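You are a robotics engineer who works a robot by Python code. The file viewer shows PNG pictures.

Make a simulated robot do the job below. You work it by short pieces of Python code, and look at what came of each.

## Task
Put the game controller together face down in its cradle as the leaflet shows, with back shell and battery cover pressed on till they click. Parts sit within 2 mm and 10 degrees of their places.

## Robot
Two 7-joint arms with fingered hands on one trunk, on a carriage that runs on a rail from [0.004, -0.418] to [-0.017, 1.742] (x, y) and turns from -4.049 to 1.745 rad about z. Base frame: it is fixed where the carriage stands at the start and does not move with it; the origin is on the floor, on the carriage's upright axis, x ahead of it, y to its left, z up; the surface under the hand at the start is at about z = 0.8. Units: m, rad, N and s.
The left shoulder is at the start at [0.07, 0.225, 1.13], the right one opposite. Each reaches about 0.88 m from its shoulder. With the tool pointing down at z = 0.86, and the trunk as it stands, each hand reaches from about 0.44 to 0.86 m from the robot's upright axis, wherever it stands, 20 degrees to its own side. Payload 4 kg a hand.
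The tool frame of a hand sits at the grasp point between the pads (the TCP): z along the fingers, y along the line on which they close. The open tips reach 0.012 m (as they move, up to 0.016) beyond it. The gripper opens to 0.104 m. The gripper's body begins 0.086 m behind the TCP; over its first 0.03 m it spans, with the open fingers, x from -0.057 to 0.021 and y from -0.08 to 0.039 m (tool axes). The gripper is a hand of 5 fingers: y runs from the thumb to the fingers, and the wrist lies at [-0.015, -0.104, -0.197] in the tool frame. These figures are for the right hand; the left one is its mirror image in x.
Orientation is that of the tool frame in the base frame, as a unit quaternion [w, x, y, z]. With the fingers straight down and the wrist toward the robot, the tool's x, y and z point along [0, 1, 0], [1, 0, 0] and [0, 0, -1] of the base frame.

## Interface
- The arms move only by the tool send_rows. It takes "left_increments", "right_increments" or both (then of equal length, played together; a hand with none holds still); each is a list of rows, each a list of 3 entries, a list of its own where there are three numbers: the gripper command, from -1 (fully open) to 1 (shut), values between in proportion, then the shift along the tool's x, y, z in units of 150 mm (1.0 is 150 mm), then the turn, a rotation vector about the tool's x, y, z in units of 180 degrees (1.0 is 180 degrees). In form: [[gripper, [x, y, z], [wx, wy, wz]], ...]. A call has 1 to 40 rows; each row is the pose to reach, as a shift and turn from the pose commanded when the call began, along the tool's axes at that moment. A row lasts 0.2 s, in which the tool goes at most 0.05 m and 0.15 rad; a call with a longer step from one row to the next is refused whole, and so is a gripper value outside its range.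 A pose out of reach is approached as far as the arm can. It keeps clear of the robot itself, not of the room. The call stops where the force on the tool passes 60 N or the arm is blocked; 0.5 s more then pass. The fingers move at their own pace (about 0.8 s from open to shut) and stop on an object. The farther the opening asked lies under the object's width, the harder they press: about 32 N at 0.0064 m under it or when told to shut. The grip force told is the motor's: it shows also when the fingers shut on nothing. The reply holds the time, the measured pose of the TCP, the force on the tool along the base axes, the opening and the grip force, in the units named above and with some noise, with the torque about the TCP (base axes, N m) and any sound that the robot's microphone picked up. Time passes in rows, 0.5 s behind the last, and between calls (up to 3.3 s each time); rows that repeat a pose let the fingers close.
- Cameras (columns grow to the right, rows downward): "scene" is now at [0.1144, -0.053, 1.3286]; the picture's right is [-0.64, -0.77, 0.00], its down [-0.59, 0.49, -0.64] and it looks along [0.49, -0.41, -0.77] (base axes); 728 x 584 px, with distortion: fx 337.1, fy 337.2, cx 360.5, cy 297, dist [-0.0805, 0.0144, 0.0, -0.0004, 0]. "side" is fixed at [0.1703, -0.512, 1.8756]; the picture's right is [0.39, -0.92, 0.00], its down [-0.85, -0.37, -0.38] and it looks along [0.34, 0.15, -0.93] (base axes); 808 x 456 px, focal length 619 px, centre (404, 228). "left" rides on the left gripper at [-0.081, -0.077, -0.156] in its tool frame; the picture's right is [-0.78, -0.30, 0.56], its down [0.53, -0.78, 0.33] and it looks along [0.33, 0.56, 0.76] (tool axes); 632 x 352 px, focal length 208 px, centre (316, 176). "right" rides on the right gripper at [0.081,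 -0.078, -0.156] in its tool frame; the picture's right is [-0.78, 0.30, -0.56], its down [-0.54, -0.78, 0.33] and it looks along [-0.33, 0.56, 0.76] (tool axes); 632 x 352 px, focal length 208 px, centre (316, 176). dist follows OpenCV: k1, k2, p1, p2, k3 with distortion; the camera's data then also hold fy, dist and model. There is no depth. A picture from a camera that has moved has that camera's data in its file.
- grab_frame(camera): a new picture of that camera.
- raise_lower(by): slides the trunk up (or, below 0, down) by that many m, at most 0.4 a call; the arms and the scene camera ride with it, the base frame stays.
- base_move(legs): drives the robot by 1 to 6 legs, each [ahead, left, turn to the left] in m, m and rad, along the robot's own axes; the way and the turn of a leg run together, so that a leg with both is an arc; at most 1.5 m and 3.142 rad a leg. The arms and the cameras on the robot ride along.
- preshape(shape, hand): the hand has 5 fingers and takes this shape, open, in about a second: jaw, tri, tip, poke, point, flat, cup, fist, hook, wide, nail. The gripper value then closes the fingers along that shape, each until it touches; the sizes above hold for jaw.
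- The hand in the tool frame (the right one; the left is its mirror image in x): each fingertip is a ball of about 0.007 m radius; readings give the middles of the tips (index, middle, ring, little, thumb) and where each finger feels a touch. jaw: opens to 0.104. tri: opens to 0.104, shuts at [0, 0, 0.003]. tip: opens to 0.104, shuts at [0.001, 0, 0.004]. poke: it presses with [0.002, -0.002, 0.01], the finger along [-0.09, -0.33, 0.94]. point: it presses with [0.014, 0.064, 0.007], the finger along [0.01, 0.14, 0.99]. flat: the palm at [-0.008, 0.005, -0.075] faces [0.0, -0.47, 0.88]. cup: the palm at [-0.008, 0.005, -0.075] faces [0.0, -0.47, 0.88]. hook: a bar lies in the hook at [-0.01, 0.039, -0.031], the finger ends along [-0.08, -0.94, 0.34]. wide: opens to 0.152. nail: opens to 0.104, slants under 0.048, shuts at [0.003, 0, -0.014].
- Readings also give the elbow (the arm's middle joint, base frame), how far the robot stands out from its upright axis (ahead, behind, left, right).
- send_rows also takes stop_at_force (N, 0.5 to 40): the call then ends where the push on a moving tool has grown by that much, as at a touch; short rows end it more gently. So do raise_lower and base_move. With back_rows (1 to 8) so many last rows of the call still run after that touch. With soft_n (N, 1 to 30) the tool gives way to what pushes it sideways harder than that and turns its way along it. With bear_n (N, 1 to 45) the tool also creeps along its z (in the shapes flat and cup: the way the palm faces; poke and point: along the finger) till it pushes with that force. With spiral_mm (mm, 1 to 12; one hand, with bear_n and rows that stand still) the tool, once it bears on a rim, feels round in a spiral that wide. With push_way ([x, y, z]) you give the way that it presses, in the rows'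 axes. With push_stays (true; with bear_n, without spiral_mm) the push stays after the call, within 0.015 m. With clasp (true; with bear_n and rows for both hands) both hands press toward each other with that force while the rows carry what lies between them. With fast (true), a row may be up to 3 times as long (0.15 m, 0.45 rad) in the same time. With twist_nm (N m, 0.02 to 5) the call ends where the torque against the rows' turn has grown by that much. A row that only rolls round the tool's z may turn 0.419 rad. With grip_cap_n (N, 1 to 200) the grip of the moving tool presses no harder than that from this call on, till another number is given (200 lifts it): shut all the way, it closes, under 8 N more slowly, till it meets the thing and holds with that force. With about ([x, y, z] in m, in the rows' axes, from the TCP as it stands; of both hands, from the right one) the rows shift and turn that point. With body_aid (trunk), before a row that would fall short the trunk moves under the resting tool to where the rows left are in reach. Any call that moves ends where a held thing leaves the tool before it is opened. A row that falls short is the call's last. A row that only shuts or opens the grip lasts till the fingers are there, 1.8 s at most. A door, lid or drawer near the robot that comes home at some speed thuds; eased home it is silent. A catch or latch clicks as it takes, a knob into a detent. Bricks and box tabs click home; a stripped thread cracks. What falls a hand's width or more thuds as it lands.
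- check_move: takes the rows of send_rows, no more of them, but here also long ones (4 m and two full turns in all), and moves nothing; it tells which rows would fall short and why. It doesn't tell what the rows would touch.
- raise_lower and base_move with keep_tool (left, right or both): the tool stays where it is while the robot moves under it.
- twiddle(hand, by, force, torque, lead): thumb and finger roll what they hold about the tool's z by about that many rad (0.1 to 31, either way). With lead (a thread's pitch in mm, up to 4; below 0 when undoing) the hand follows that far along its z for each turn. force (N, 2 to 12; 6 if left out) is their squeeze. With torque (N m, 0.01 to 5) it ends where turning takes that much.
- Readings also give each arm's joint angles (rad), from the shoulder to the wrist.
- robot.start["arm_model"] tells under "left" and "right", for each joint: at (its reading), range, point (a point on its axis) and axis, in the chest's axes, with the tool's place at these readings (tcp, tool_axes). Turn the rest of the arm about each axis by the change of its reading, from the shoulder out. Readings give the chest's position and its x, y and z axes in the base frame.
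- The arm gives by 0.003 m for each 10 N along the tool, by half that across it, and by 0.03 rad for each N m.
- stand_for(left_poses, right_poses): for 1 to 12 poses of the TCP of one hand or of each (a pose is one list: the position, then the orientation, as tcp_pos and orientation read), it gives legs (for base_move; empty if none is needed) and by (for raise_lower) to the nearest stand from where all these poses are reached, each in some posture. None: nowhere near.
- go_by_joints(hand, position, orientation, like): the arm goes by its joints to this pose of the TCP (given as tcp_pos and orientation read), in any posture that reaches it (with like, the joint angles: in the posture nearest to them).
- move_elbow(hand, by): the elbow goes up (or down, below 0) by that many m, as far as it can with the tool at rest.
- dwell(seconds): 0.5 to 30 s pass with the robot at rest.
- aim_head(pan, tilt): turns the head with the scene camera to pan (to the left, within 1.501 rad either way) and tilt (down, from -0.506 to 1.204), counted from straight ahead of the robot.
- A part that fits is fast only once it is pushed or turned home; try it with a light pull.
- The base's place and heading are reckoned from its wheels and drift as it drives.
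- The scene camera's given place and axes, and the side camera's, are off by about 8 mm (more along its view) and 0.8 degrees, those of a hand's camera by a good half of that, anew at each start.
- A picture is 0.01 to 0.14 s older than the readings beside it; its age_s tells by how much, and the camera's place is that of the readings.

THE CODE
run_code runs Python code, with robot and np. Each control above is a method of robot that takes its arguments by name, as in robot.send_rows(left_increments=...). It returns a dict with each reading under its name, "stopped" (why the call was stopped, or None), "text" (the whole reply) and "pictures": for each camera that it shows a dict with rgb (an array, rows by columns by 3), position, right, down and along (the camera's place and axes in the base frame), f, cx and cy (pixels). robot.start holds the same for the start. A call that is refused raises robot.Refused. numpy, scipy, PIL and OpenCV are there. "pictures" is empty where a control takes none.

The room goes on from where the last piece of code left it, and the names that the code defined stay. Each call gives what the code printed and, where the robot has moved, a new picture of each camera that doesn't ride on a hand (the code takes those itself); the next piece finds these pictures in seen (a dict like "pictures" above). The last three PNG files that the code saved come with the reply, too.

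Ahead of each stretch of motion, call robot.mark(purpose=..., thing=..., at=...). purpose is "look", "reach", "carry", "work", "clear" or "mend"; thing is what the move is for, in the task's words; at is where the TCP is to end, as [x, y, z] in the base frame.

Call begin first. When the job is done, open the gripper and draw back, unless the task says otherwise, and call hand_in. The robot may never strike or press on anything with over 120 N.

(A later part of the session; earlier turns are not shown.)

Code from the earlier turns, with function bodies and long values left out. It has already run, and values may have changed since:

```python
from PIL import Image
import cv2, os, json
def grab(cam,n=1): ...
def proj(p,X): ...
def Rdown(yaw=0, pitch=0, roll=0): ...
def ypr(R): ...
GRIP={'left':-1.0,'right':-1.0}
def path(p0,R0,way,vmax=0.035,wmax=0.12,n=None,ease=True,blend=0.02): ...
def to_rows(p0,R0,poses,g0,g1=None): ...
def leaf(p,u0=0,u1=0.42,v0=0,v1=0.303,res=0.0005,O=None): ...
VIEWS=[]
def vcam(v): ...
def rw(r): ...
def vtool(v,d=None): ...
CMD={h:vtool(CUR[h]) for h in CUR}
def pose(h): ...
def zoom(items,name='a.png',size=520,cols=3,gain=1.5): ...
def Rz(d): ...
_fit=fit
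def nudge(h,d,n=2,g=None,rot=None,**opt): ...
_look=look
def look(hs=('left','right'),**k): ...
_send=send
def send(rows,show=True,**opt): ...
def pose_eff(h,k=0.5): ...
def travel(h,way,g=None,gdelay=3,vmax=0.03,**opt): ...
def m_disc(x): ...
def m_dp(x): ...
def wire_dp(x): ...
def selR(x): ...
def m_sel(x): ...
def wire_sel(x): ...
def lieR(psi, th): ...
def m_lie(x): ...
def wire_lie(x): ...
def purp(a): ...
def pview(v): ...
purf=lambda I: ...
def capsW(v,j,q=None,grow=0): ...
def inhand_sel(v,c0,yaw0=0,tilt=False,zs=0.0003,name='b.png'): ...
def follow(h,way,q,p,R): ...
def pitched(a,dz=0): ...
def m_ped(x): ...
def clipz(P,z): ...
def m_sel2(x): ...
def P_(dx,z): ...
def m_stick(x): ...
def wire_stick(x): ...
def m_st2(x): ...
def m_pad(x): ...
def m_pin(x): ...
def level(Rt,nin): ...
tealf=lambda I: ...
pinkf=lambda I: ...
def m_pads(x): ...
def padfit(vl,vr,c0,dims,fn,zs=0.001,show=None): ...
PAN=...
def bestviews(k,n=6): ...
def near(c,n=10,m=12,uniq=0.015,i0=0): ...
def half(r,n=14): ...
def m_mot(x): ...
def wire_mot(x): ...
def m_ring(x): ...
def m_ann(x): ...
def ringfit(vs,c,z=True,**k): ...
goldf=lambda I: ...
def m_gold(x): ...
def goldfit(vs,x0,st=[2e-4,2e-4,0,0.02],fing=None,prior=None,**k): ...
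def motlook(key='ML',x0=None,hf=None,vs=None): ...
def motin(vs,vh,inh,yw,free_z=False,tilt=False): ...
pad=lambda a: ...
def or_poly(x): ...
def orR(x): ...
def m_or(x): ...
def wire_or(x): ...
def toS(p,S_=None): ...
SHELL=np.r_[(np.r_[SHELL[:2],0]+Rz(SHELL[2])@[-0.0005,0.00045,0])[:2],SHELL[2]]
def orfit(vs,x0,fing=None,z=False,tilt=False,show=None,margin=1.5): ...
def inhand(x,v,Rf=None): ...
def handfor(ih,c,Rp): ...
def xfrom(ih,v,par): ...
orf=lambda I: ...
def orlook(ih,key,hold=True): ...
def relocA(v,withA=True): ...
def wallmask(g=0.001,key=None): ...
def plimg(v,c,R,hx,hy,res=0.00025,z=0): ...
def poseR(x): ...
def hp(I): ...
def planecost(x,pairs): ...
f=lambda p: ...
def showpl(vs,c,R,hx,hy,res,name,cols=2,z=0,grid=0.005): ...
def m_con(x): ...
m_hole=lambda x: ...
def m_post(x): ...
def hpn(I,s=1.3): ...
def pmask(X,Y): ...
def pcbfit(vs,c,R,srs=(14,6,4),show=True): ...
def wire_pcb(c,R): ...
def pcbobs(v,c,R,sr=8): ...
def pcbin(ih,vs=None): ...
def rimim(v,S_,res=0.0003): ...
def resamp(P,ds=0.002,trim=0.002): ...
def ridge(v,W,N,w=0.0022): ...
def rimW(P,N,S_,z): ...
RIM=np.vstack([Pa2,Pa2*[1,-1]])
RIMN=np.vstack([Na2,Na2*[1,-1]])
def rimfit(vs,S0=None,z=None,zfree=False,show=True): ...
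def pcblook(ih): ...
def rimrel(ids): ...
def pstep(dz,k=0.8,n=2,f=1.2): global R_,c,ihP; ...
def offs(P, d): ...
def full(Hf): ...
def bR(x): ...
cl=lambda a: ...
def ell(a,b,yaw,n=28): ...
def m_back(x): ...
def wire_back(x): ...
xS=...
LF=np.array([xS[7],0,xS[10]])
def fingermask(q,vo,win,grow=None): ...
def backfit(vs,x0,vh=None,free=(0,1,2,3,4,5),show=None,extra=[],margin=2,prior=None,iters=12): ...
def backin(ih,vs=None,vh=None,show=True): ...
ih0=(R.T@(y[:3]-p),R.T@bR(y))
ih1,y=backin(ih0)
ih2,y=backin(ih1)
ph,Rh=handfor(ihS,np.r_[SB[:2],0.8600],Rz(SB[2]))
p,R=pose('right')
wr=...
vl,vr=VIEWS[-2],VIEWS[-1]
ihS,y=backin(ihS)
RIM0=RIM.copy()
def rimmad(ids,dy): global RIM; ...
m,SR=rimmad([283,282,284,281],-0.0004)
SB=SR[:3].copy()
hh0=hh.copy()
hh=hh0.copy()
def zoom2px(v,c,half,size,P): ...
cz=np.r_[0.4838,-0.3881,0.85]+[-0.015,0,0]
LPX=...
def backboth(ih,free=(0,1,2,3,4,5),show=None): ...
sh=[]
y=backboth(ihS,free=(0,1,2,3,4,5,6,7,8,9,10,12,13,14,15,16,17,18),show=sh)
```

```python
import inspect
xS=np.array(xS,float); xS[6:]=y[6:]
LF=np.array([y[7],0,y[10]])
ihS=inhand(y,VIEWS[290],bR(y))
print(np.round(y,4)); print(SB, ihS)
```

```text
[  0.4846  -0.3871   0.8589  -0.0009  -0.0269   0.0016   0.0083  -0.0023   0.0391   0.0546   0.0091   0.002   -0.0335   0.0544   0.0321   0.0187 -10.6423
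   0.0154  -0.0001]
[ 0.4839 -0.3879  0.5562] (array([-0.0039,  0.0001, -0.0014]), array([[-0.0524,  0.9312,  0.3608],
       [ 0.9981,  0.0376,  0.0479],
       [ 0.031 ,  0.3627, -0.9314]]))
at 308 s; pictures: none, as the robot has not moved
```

```python
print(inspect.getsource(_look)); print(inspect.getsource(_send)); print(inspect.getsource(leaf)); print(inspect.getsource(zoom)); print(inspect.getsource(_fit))
print(len(VIEWS))
from PIL import Image
a=np.vstack([VIEWS[289]['rgb'],VIEWS[290]['rgb']]) if 'rgb' in VIEWS[289] else None
print(VIEWS[289].keys())
Image.fromarray(a).resize((1264,1408),Image.LANCZOS).save('/tmp/a.png')
```

```text
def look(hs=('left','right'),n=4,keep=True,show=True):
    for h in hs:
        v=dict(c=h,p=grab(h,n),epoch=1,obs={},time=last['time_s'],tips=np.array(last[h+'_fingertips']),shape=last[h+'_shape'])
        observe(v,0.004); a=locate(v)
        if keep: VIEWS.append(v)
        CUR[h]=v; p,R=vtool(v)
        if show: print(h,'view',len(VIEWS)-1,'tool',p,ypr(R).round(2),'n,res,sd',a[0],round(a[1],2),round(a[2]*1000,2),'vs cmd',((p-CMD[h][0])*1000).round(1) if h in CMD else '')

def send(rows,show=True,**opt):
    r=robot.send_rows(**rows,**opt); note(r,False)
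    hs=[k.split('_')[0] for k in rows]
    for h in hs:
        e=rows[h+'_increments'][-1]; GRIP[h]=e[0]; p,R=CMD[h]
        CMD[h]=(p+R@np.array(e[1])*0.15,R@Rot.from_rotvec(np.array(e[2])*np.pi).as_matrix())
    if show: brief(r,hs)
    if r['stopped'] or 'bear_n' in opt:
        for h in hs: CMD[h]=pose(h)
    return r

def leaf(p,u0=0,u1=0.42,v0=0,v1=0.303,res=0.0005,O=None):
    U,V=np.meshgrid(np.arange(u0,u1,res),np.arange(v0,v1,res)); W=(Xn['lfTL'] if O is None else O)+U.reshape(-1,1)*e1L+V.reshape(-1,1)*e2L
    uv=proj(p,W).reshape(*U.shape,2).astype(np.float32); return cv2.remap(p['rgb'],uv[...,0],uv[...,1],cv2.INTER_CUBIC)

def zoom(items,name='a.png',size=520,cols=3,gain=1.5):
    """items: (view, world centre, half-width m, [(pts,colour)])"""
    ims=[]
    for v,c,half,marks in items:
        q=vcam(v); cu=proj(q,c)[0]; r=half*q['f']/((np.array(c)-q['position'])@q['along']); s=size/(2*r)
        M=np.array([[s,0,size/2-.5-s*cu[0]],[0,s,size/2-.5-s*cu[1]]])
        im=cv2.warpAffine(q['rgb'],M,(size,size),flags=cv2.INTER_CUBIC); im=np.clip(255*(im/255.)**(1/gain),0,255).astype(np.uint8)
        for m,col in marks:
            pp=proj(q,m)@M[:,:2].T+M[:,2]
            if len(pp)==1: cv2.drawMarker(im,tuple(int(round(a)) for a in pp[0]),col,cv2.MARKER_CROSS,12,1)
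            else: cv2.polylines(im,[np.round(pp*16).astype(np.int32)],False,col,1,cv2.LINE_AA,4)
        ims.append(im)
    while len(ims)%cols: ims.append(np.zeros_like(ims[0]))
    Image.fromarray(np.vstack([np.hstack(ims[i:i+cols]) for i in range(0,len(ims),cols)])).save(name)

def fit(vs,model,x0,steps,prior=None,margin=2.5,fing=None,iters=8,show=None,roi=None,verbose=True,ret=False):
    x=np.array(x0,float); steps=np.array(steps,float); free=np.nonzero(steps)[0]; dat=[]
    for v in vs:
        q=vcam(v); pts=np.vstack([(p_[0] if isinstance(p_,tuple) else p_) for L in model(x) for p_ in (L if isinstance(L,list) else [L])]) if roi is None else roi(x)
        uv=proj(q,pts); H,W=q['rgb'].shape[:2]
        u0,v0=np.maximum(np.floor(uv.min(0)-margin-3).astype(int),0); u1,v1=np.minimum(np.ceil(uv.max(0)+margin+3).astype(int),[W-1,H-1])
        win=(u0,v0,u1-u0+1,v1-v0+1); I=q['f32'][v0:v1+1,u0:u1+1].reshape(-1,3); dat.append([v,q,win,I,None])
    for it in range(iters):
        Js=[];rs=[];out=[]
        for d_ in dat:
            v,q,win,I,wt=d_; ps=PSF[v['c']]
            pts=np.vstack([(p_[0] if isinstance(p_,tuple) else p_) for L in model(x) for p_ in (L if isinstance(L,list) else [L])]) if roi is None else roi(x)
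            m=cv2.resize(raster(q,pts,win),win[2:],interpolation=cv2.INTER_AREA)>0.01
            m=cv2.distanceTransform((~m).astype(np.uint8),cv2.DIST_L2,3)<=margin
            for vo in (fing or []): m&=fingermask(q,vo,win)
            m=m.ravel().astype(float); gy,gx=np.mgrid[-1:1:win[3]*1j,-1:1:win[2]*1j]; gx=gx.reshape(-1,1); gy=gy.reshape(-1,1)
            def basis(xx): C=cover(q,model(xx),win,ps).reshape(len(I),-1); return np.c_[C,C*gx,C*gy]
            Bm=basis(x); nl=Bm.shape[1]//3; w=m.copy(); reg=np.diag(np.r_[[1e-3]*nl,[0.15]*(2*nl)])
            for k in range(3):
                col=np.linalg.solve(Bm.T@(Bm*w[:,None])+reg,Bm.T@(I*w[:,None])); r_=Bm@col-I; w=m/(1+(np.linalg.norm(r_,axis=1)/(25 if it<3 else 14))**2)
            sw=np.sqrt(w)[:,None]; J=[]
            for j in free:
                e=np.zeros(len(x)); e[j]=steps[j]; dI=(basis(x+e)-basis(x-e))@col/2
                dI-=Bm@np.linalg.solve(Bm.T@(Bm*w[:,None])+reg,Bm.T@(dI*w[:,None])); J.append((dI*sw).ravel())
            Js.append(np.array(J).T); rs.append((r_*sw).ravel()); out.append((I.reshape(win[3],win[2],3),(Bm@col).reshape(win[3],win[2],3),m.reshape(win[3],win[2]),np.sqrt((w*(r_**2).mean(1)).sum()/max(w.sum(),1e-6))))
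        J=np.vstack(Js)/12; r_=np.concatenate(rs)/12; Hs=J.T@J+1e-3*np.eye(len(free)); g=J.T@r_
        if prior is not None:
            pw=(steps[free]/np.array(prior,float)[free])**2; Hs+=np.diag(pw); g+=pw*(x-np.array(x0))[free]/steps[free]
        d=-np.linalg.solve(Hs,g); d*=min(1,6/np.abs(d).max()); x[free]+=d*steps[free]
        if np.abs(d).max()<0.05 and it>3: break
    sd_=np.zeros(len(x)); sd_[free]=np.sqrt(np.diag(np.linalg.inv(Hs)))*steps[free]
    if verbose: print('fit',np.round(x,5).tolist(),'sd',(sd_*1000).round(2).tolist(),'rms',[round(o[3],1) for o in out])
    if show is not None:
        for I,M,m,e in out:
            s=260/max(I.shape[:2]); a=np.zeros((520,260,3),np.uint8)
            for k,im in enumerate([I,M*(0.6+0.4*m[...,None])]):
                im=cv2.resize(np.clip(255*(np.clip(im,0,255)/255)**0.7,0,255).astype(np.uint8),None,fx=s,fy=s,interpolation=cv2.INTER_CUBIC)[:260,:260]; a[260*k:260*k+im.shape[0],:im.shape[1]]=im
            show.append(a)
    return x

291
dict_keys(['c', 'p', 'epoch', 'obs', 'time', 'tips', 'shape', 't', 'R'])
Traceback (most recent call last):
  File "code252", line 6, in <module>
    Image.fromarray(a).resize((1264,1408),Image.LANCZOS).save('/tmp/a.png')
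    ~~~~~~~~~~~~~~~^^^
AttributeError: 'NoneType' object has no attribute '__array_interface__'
at 308 s; pictures: none, as the robot has not moved
```

```python
a=np.vstack([VIEWS[289]['p']['rgb'],VIEWS[290]['p']['rgb']])
Image.fromarray(a).resize((1264,1408),Image.LANCZOS).save('a.png')
print(PAN)
s=grab('scene',2); Image.fromarray(s['rgb']).save('b.png')
s=grab('side',2); Image.fromarray(s['rgb']).resize((1616,912),Image.LANCZOS).save('c.png')
```

```text
{7: (0.084, 0.166, 0.112, 0.203), 8: (0.166, 0.247, 0.112, 0.203), 9: (0.247, 0.329, 0.112, 0.203), 10: (0.329, 0.41, 0.112, 0.203), 11: (0.003, 0.085, 0.203, 0.293), 12: (0.084, 0.166, 0.203, 0.293), 13: (0.166, 0.288, 0.203, 0.293), 14: (0.288, 0.41, 0.203, 0.293)}
at 308 s; pictures: a.png, b.png, c.png
```

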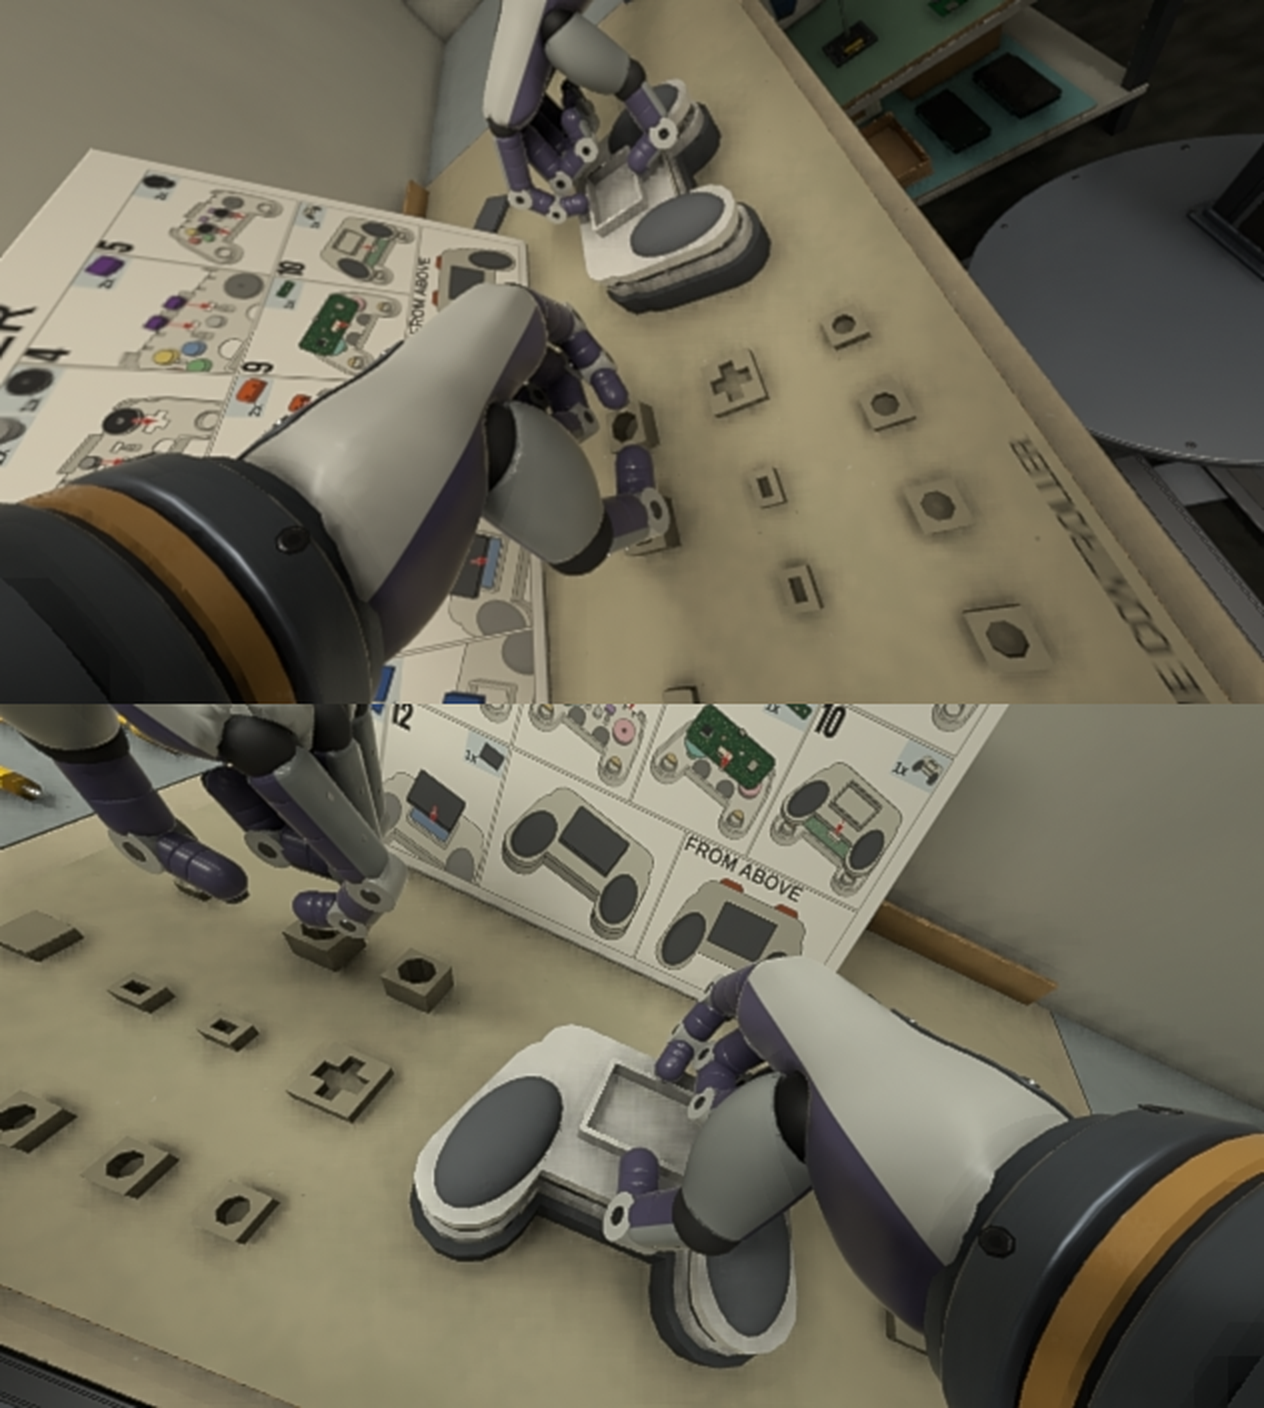

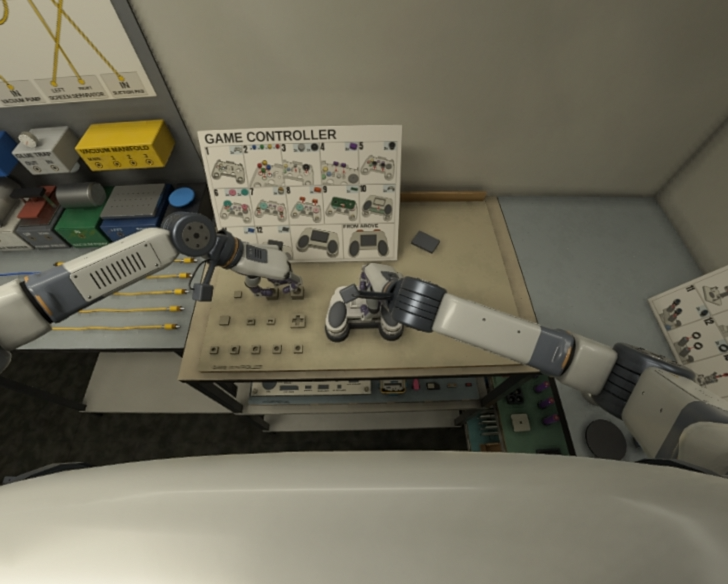

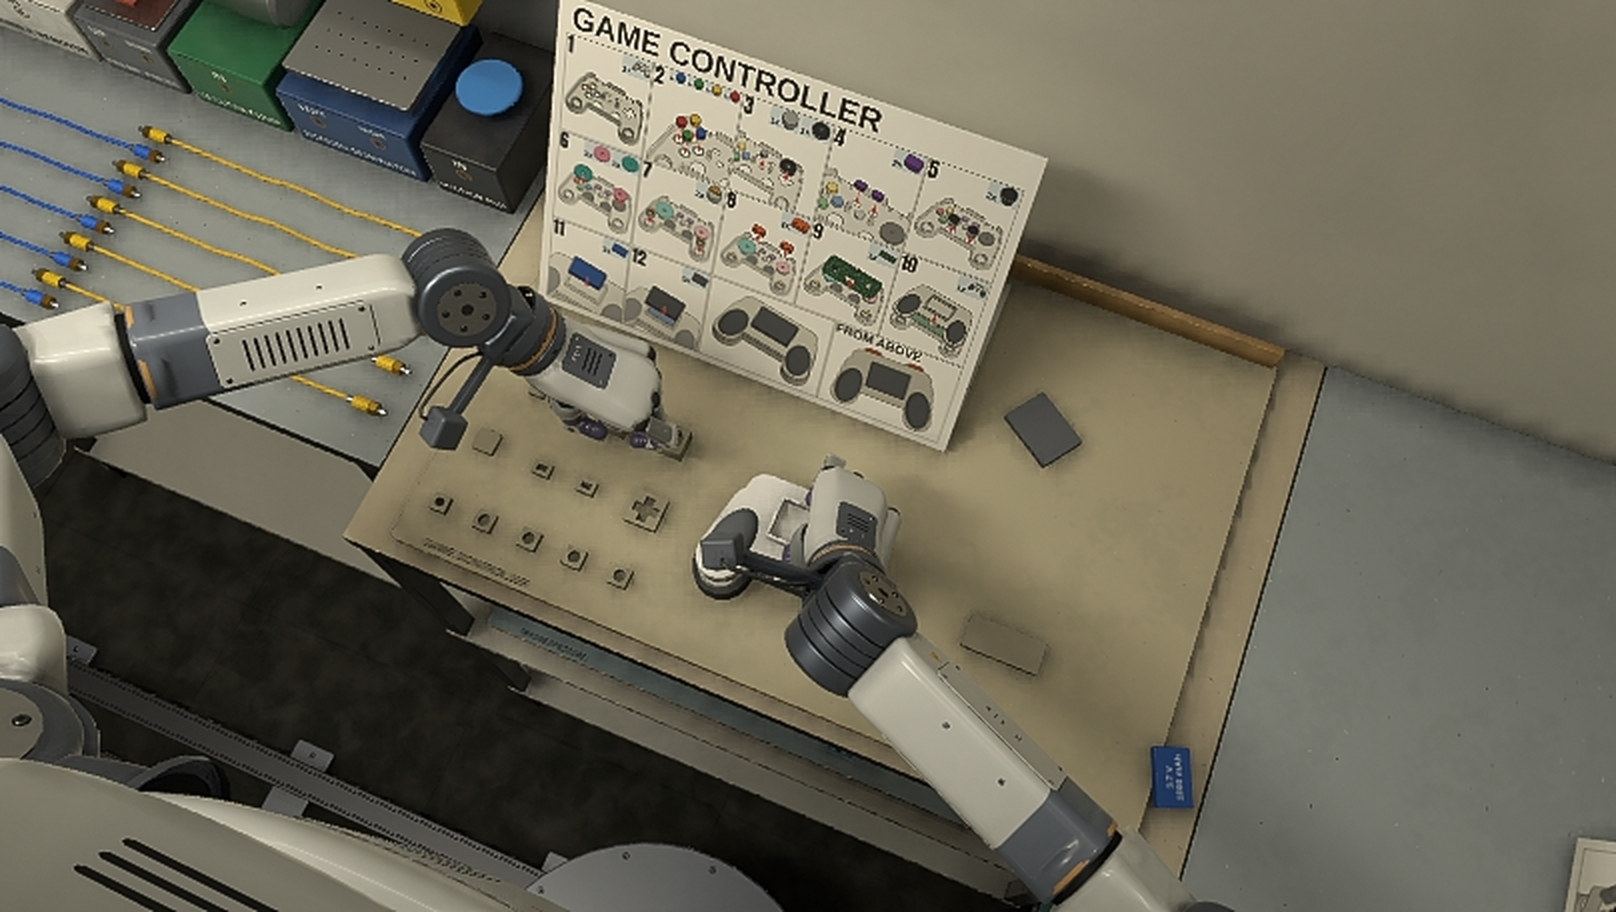

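```python
ph,Rh=handfor(ihS,np.r_[SB[:2],0.8515],Rz(SB[2])); print(ph,ypr(Rh),pose('right')[0])
robot.mark(purpose='carry',thing='back shell',at=[float(a) for a in ph-[0,0,0.0035]])
p,R=pose_eff('right')
r=send({'right_increments':to_rows(p,R,path(p,R,[(ph+[0,0,0.004],Rh),(ph,Rh)],n=3,ease=False,blend=0),GRIP['right'])},stop_at_force=3)
look(('left','right'),n=6)
sh=[]; y=backboth(ihS,show=sh)
def rep(y): print('back vs rim',((y[:2]-SB[:2])*1000).round(2),'yaw',round(np.degrees(y[3])-SB[2],2),'z',round(y[2],4),'tilt',np.degrees(y[4:6]).round(2))
rep(y); Image.fromarray(np.hstack(sh)).resize((1040,1040)).save('a.png')
```

```text
[ 0.4836 -0.3837  0.8516] [ 2.7151 -2.7443 21.1772] [ 0.4844 -0.3829  0.8589]
t 308.6 stopped: None
  right [0.4813, -0.3849, 0.8521] F [-0.6, 0.4, -0.4] T [-0.01, 0.0, -0.02] open 0.0335 gf 3.5 tips [0.0022, 0.0237, -0.0133] [0.0018, -0.0258, -0.0136]
  > right_touch: [[-0.0024, 0.0186, -0.0082], -, -, -, [-0.0014, -0.0206, -0.0078]]
left view 291 tool [ 0.4913 -0.2104  0.8738] [-80.33  -0.34   0.03] n,res,sd 45 0.07 0.09 vs cmd [-1.2 -0.6 -1.2]
right view 292 tool [ 0.4836 -0.3843  0.8521] [ 2.57 -2.76 21.26] n,res,sd 31 0.03 0.1 vs cmd [ 0.4 -0.6  0.2]
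back vs rim [-0.03 -0.59] yaw -0.12 z 0.8518 tilt [0.89 0.01]
at 309 s; pictures: scene, side, a.png
```

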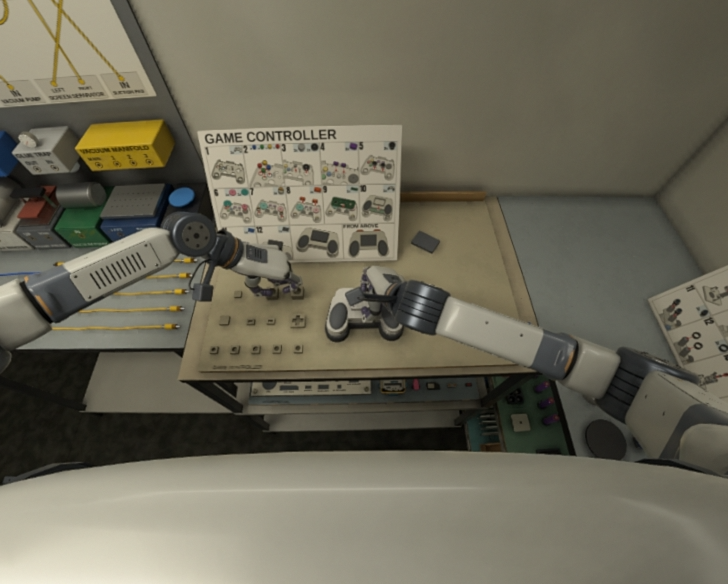

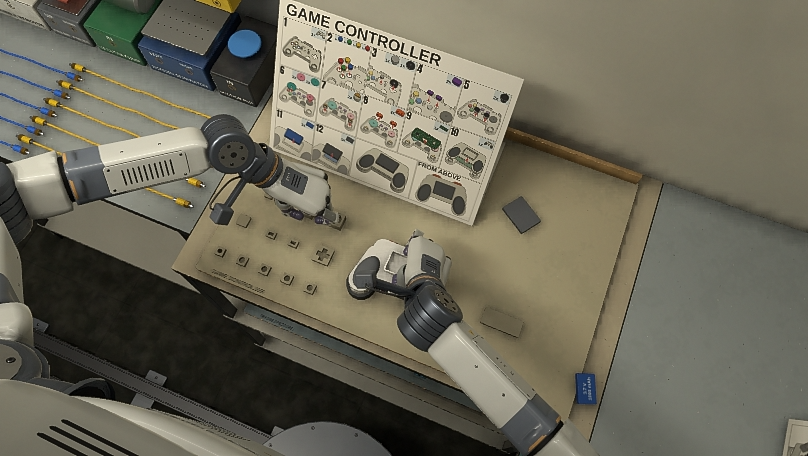

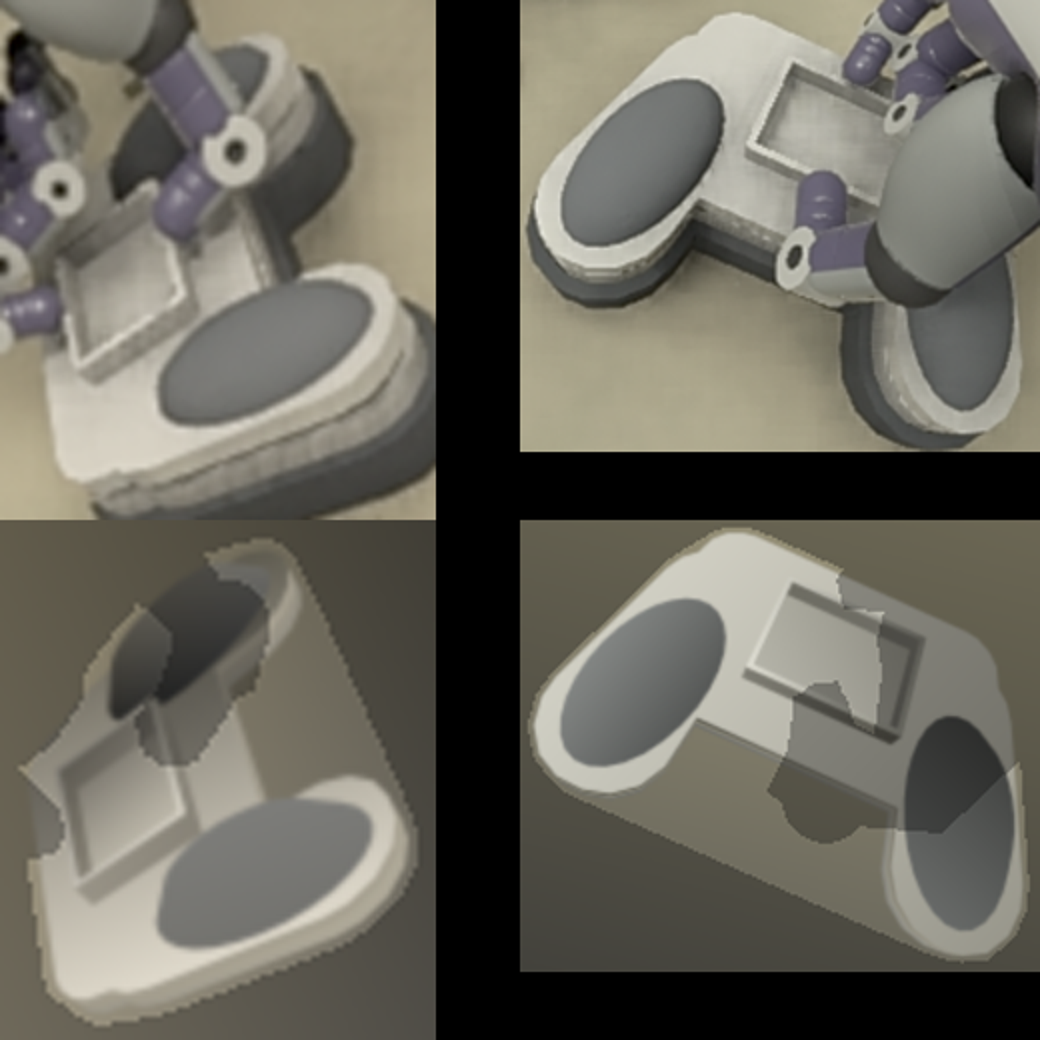

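```python
r=nudge('right',[0,0.0006,-0.0043],n=3,stop_at_force=3)
look(('left','right'),n=6)
sh=[]; y=backboth(ihS,show=sh); rep(y)
zoom([(VIEWS[-2],np.r_[SB[:2],0.84]+[-0.01,0.05,0],0.06,[]),(VIEWS[-1],np.r_[SB[:2],0.84]+[-0.02,0,0],0.09,[])],size=760,cols=2)
```

```text
t 310.2 stopped: stopped in row 3 (right hand): the force on the tool changed by as much as was asked; the commanded pose now lies on the row's line, as far along as the tool got
  right [0.4831, -0.3843, 0.8477] F [-0.1, -0.4, 0.4] T [-0.04, -0.03, 0.01] open 0.0341 gf 6.7 tips [0.0016, 0.0233, -0.0134] [0.0021, -0.0256, -0.0142]
  > right_touch: [[-0.0017, 0.0194, -0.0083], -, -, -, [-0.001, -0.0213, -0.008]]
  > stopped in row 3 (right hand): the force on the tool changed by as much as was asked; the commanded pose now lies on the row's line, as far along as the tool got
left view 293 tool [ 0.4912 -0.2104  0.874 ] [-80.34  -0.33   0.03] n,res,sd 44 0.07 0.1 vs cmd [-1.3 -0.6 -1.1]
right view 294 tool [ 0.4835 -0.3834  0.8502] [ 2.55 -2.78 21.25] n,res,sd 32 0.05 0.1 vs cmd [-0.  0. -0.]
back vs rim [0.04 0.23] yaw 0.04 z 0.8502 tilt [-0.46 -0.07]
at 310 s; pictures: scene, side, a.png
```

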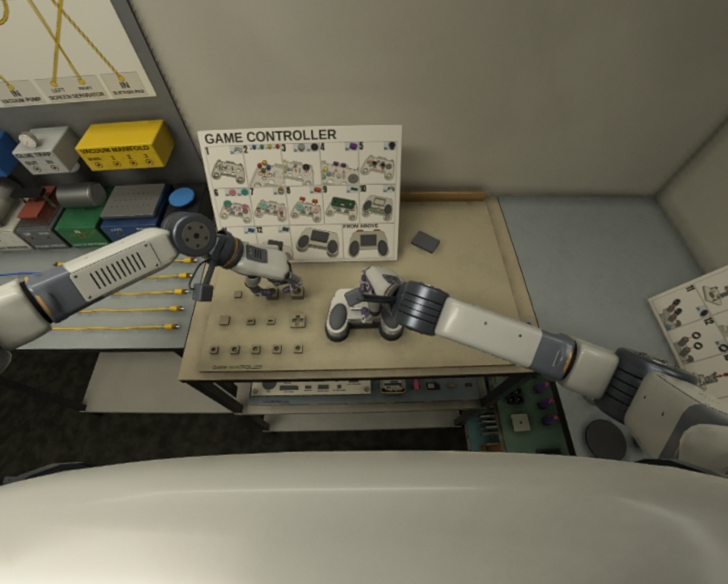

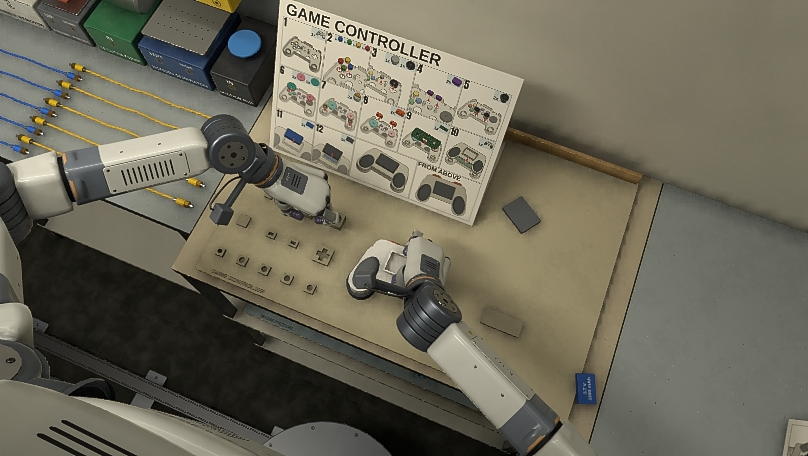

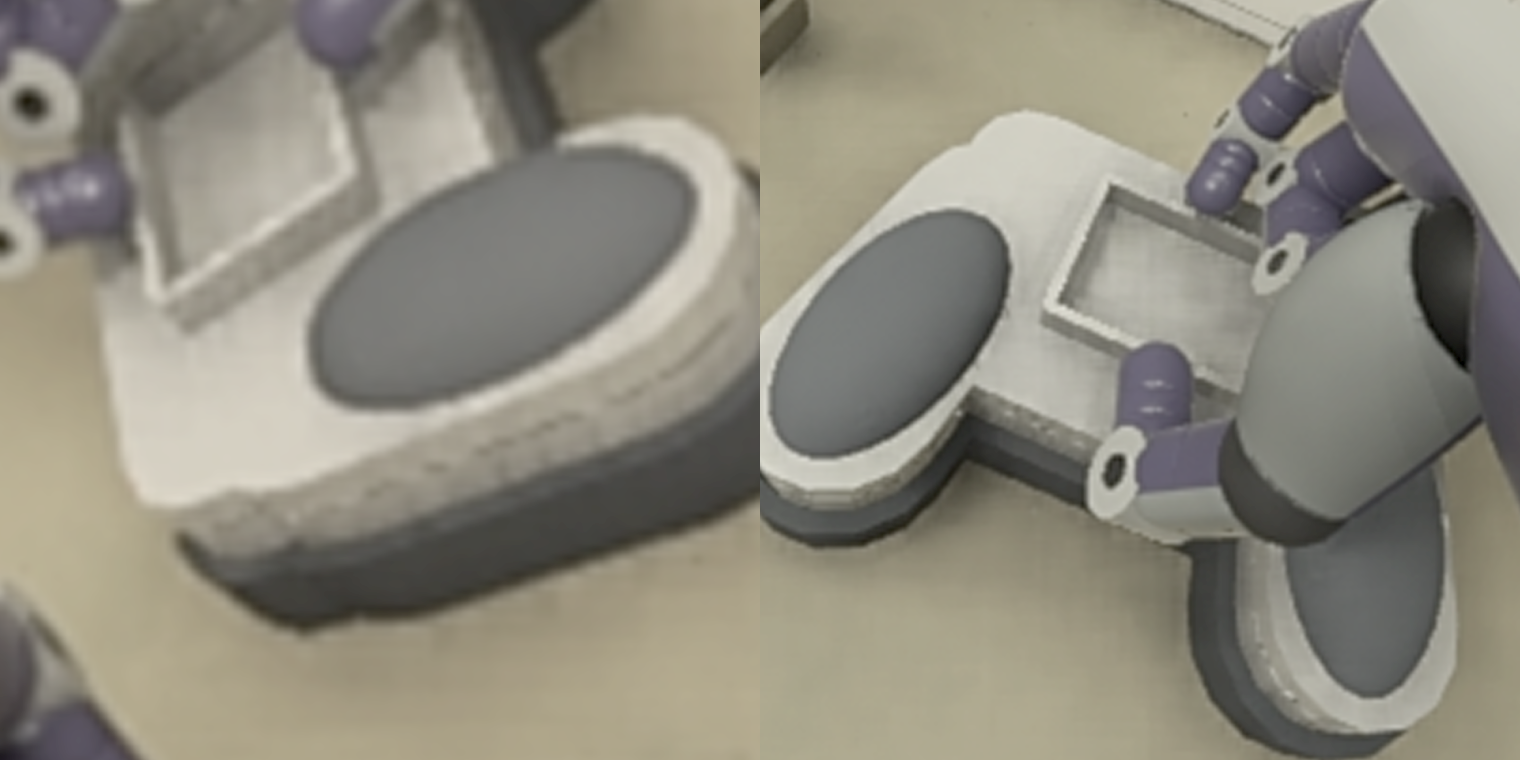

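```python
p,R=pose('right')
robot.mark(purpose='work',thing='back shell',at=[float(a) for a in p-[0,0,0.004]])
r=nudge('right',[0,0,-0.008],n=8,stop_at_force=15)
print(r['text'])
look(('left','right'),n=6)
sh=[]; y=backboth(ihS,show=sh); rep(y)
zoom([(VIEWS[-2],np.r_[SB[:2],0.84]+[-0.01,0.03,0.01],0.07,[]),(VIEWS[-1],np.r_[SB[:2],0.84]+[-0.02,0,0],0.09,[])],size=760,cols=2)
```

```text
t 312.1 stopped: None
  right [0.4824, -0.3845, 0.8472] F [-2.7, -1.0, 11.8] T [-0.04, -0.05, 0.0] open 0.0354 gf 7.8 tips [0.0016, 0.0233, -0.0134] [0.0021, -0.0256, -0.0142]
  > right_touch: [[-0.001, 0.0205, -0.009], -, -, -, [-0.0012, -0.0205, -0.0079]]
  > heard: snap
time_s: 312.1
left_tcp_pos: [0.4903, -0.2101, 0.8761]
left_orientation: [0.002, 0.996, 0.084, 0.001]
left_ft_force: [1.1, -1.0, -0.2]
left_ft_torque: [0.03, -0.02, 0.01]
left_opening: 0.0194
left_gripper_force: 0.0
left_shape: nail
left_fingertips: [[-0.0023, 0.0177, -0.0134], [0.0087, -0.004, -0.0471], [0.0253, -0.0071, -0.0559], [0.0358, -0.008, -0.0599], [-0.002, -0.0172, -0.0147]]
left_joint angles: [0.846, 0.894, -1.267, 1.662, 1.604, -0.857, -0.878]
left_elbow: [0.2494, 0.0971, 1.1536]
right_tcp_pos: [0.4824, -0.3845, 0.8472]
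right_orientation: [-0.116, 0.676, 0.713, 0.147]
right_ft_force: [-2.7, -1.0, 11.8]
right_ft_torque: [-0.04, -0.05, 0.0]
right_opening: 0.0354
right_gripper_force: 7.8
right_shape: nail
right_fingertips: [[0.0016, 0.0233, -0.0134], [-0.0096, -0.0024, -0.0579], [-0.0258, -0.0044, -0.0649], [-0.0373, -0.0051, -0.0708], [0.0021, -0.0256, -0.0142]]
right_touch: [[-0.001, 0.0205, -0.009], -, -, -, [-0.0012, -0.0205, -0.0079]]
right_joint angles: [0.527, 0.525, -1.206, 1.836, 0.12, -0.965, 1.395]
right_elbow: [0.2302, -0.7613, 1.0407]
right joints allow a turn about the tool's z of: [2.269, -5.934]
trunk travel left (down, up): [-0.795, 0.145]
robot x, y, heading: [0.0044, -0.3803, -0.008]
stands out: [0.55, 0.228, 2.343, 0.451]
chest position: [0.0019, -0.3794, 1.3003]
chest axes: [[1.0, -0.0078, 0.0018], [0.0078, 1.0, 0.0004], [-0.0018, -0.0004, 1.0]]
head pan, tilt: [-0.002, 1.049]
heard: snap
left view 295 tool [ 0.4899 -0.2108  0.8747] [-80.32  -0.32   0.14] n,res,sd 43 0.06 0.11 vs cmd [-2.6 -1.  -0.4]
right view 296 tool [ 0.4832 -0.3839  0.8478] [ 2.62 -3.16 21.51] n,res,sd 33 0.05 0.1 vs cmd [-0.3 -0.5  5.7]
back vs rim [-0.25 -0.12] yaw 0.2 z 0.849 tilt [-0.4 -0.2]
at 312 s; pictures: scene, side, a.png
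```

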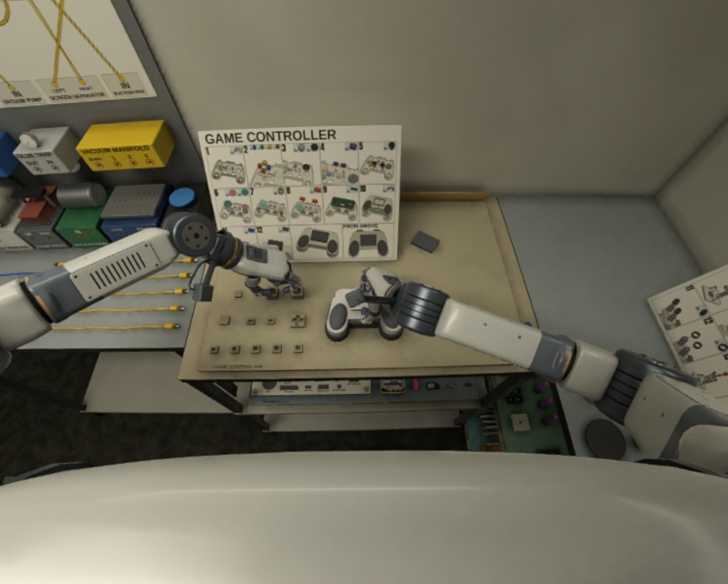

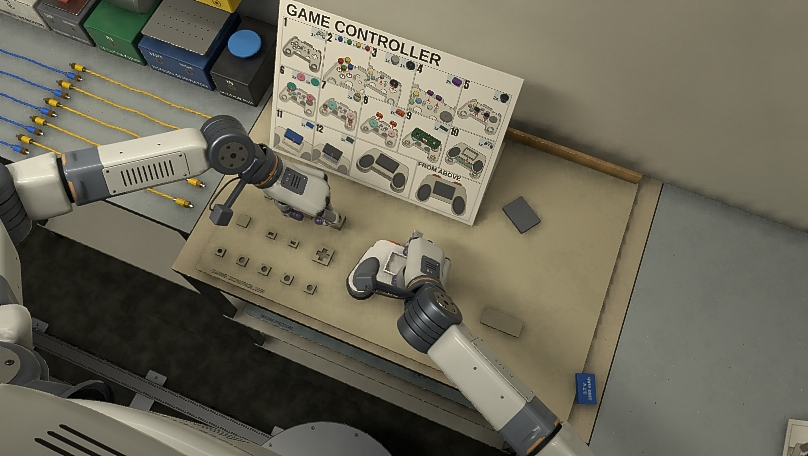

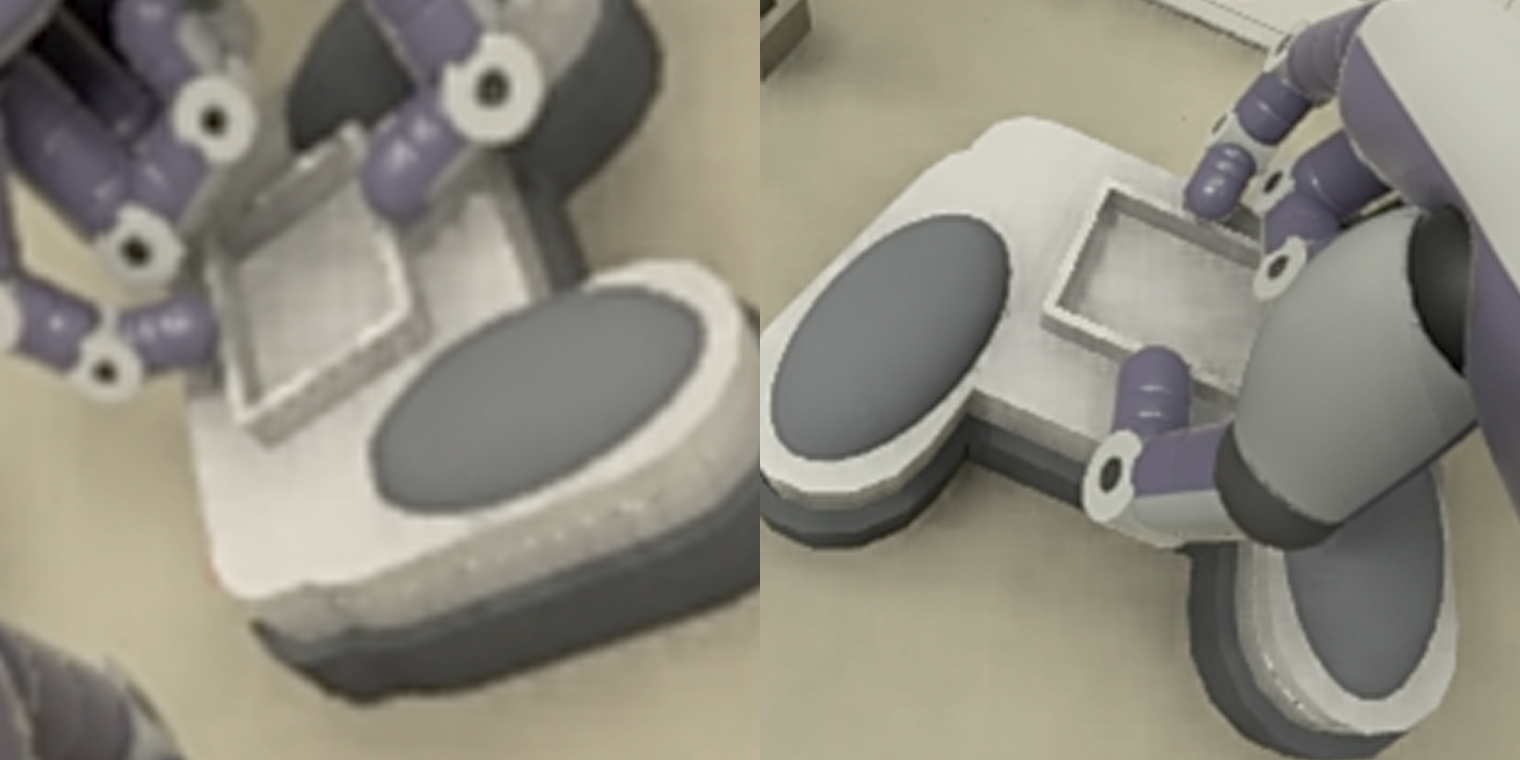

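```python
pc,Rc=CMD['right']
def rel(h,ds,g=None,**opt):
    p,R=pose(h)
    return send({h+'_increments':to_rows(p,R,[(p+np.array(d),R) for d in ds],GRIP[h],g)},**opt)
r=rel('right',[[0,0,-0.002],[0,0,-0.004],[0,0,-0.004]])
print([l for l in r['text'].split('\n') if 'heard' in l])
look(('left','right'),n=6)
y=backboth(ihS); rep(y)
```

```text
t 313.0 stopped: None
  right [0.4834, -0.3842, 0.8467] F [-2.7, -3.5, 18.1] T [-0.02, -0.04, 0.01] open 0.0363 gf 8.2 tips [0.0032, 0.0236, -0.0148] [0.003, -0.0264, -0.0144]
  > right_touch: [[0.0003, 0.0209, -0.0096], -, -, -, [-0.0007, -0.021, -0.0088]]
[]
left view 297 tool [ 0.4895 -0.211   0.8748] [-80.31  -0.33   0.19] n,res,sd 41 0.07 0.11 vs cmd [-2.9 -1.2 -0.2]
right view 298 tool [ 0.4835 -0.3838  0.8468] [ 2.66 -3.31 21.6 ] n,res,sd 34 0.06 0.1 vs cmd [ 0.  -0.3  8.6]
back vs rim [-0.21 -0.13] yaw 0.22 z 0.8491 tilt [-0.43 -0.13]
at 313 s; pictures: scene, side
```

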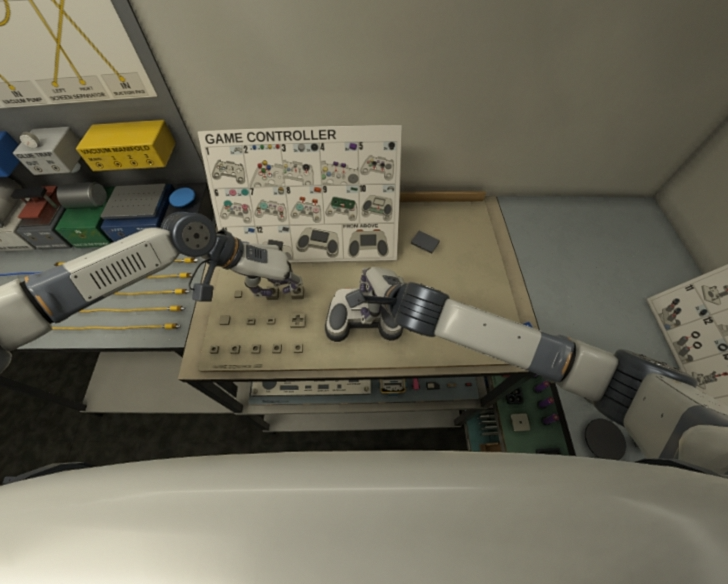

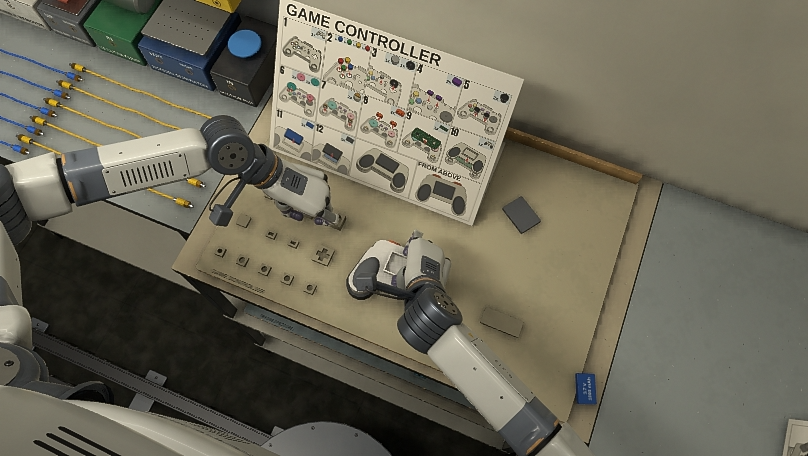

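```python
print(CMD['right'][0])
dz=0.8520-CMD['right'][0][2]
r=rel('right',[[0,0,dz*0.4],[0,0,dz*0.75],[0,0,dz*0.9],[0,0,dz]])
print([l for l in r['text'].split('\n') if 'heard' in l])
look(('left','right'),n=6)
y=backboth(ihS); rep(y)
c=np.r_[SB[:2],0.84]
zoom([(VIEWS[297],c+[-0.01,0.05,0.0],0.06,[]),(VIEWS[-2],c+[-0.01,0.05,0.0],0.06,[]),(VIEWS[298],c+[-0.04,0,0],0.08,[]),(VIEWS[-1],c+[-0.04,0,0],0.08,[])],size=700,cols=2)
```

```text
[ 0.4835 -0.3835  0.8382]
t 314.0 stopped: None
  right [0.4826, -0.3846, 0.8471] F [-1.2, 0.5, -1.0] T [-0.01, -0.04, -0.01] open 0.0336 gf 7.9 tips [0.0015, 0.0238, -0.0132] [0.0011, -0.0269, -0.0152]
  > right_touch: [[-0.0016, 0.019, -0.0076], -, -, -, [-0.0005, -0.0204, -0.0067]]
[]
left view 299 tool [ 0.4914 -0.2104  0.8743] [-80.35  -0.33   0.01] n,res,sd 42 0.06 0.1 vs cmd [-1.1 -0.6 -0.8]
right view 300 tool [ 0.4831 -0.3839  0.8493] [ 2.51 -2.77 21.24] n,res,sd 33 0.04 0.1 vs cmd [-0.5 -0.5 -2.7]
back vs rim [-0.42 -0.07] yaw 0.29 z 0.8492 tilt [-0.43 -0.24]
at 314 s; pictures: scene, side, a.png
```

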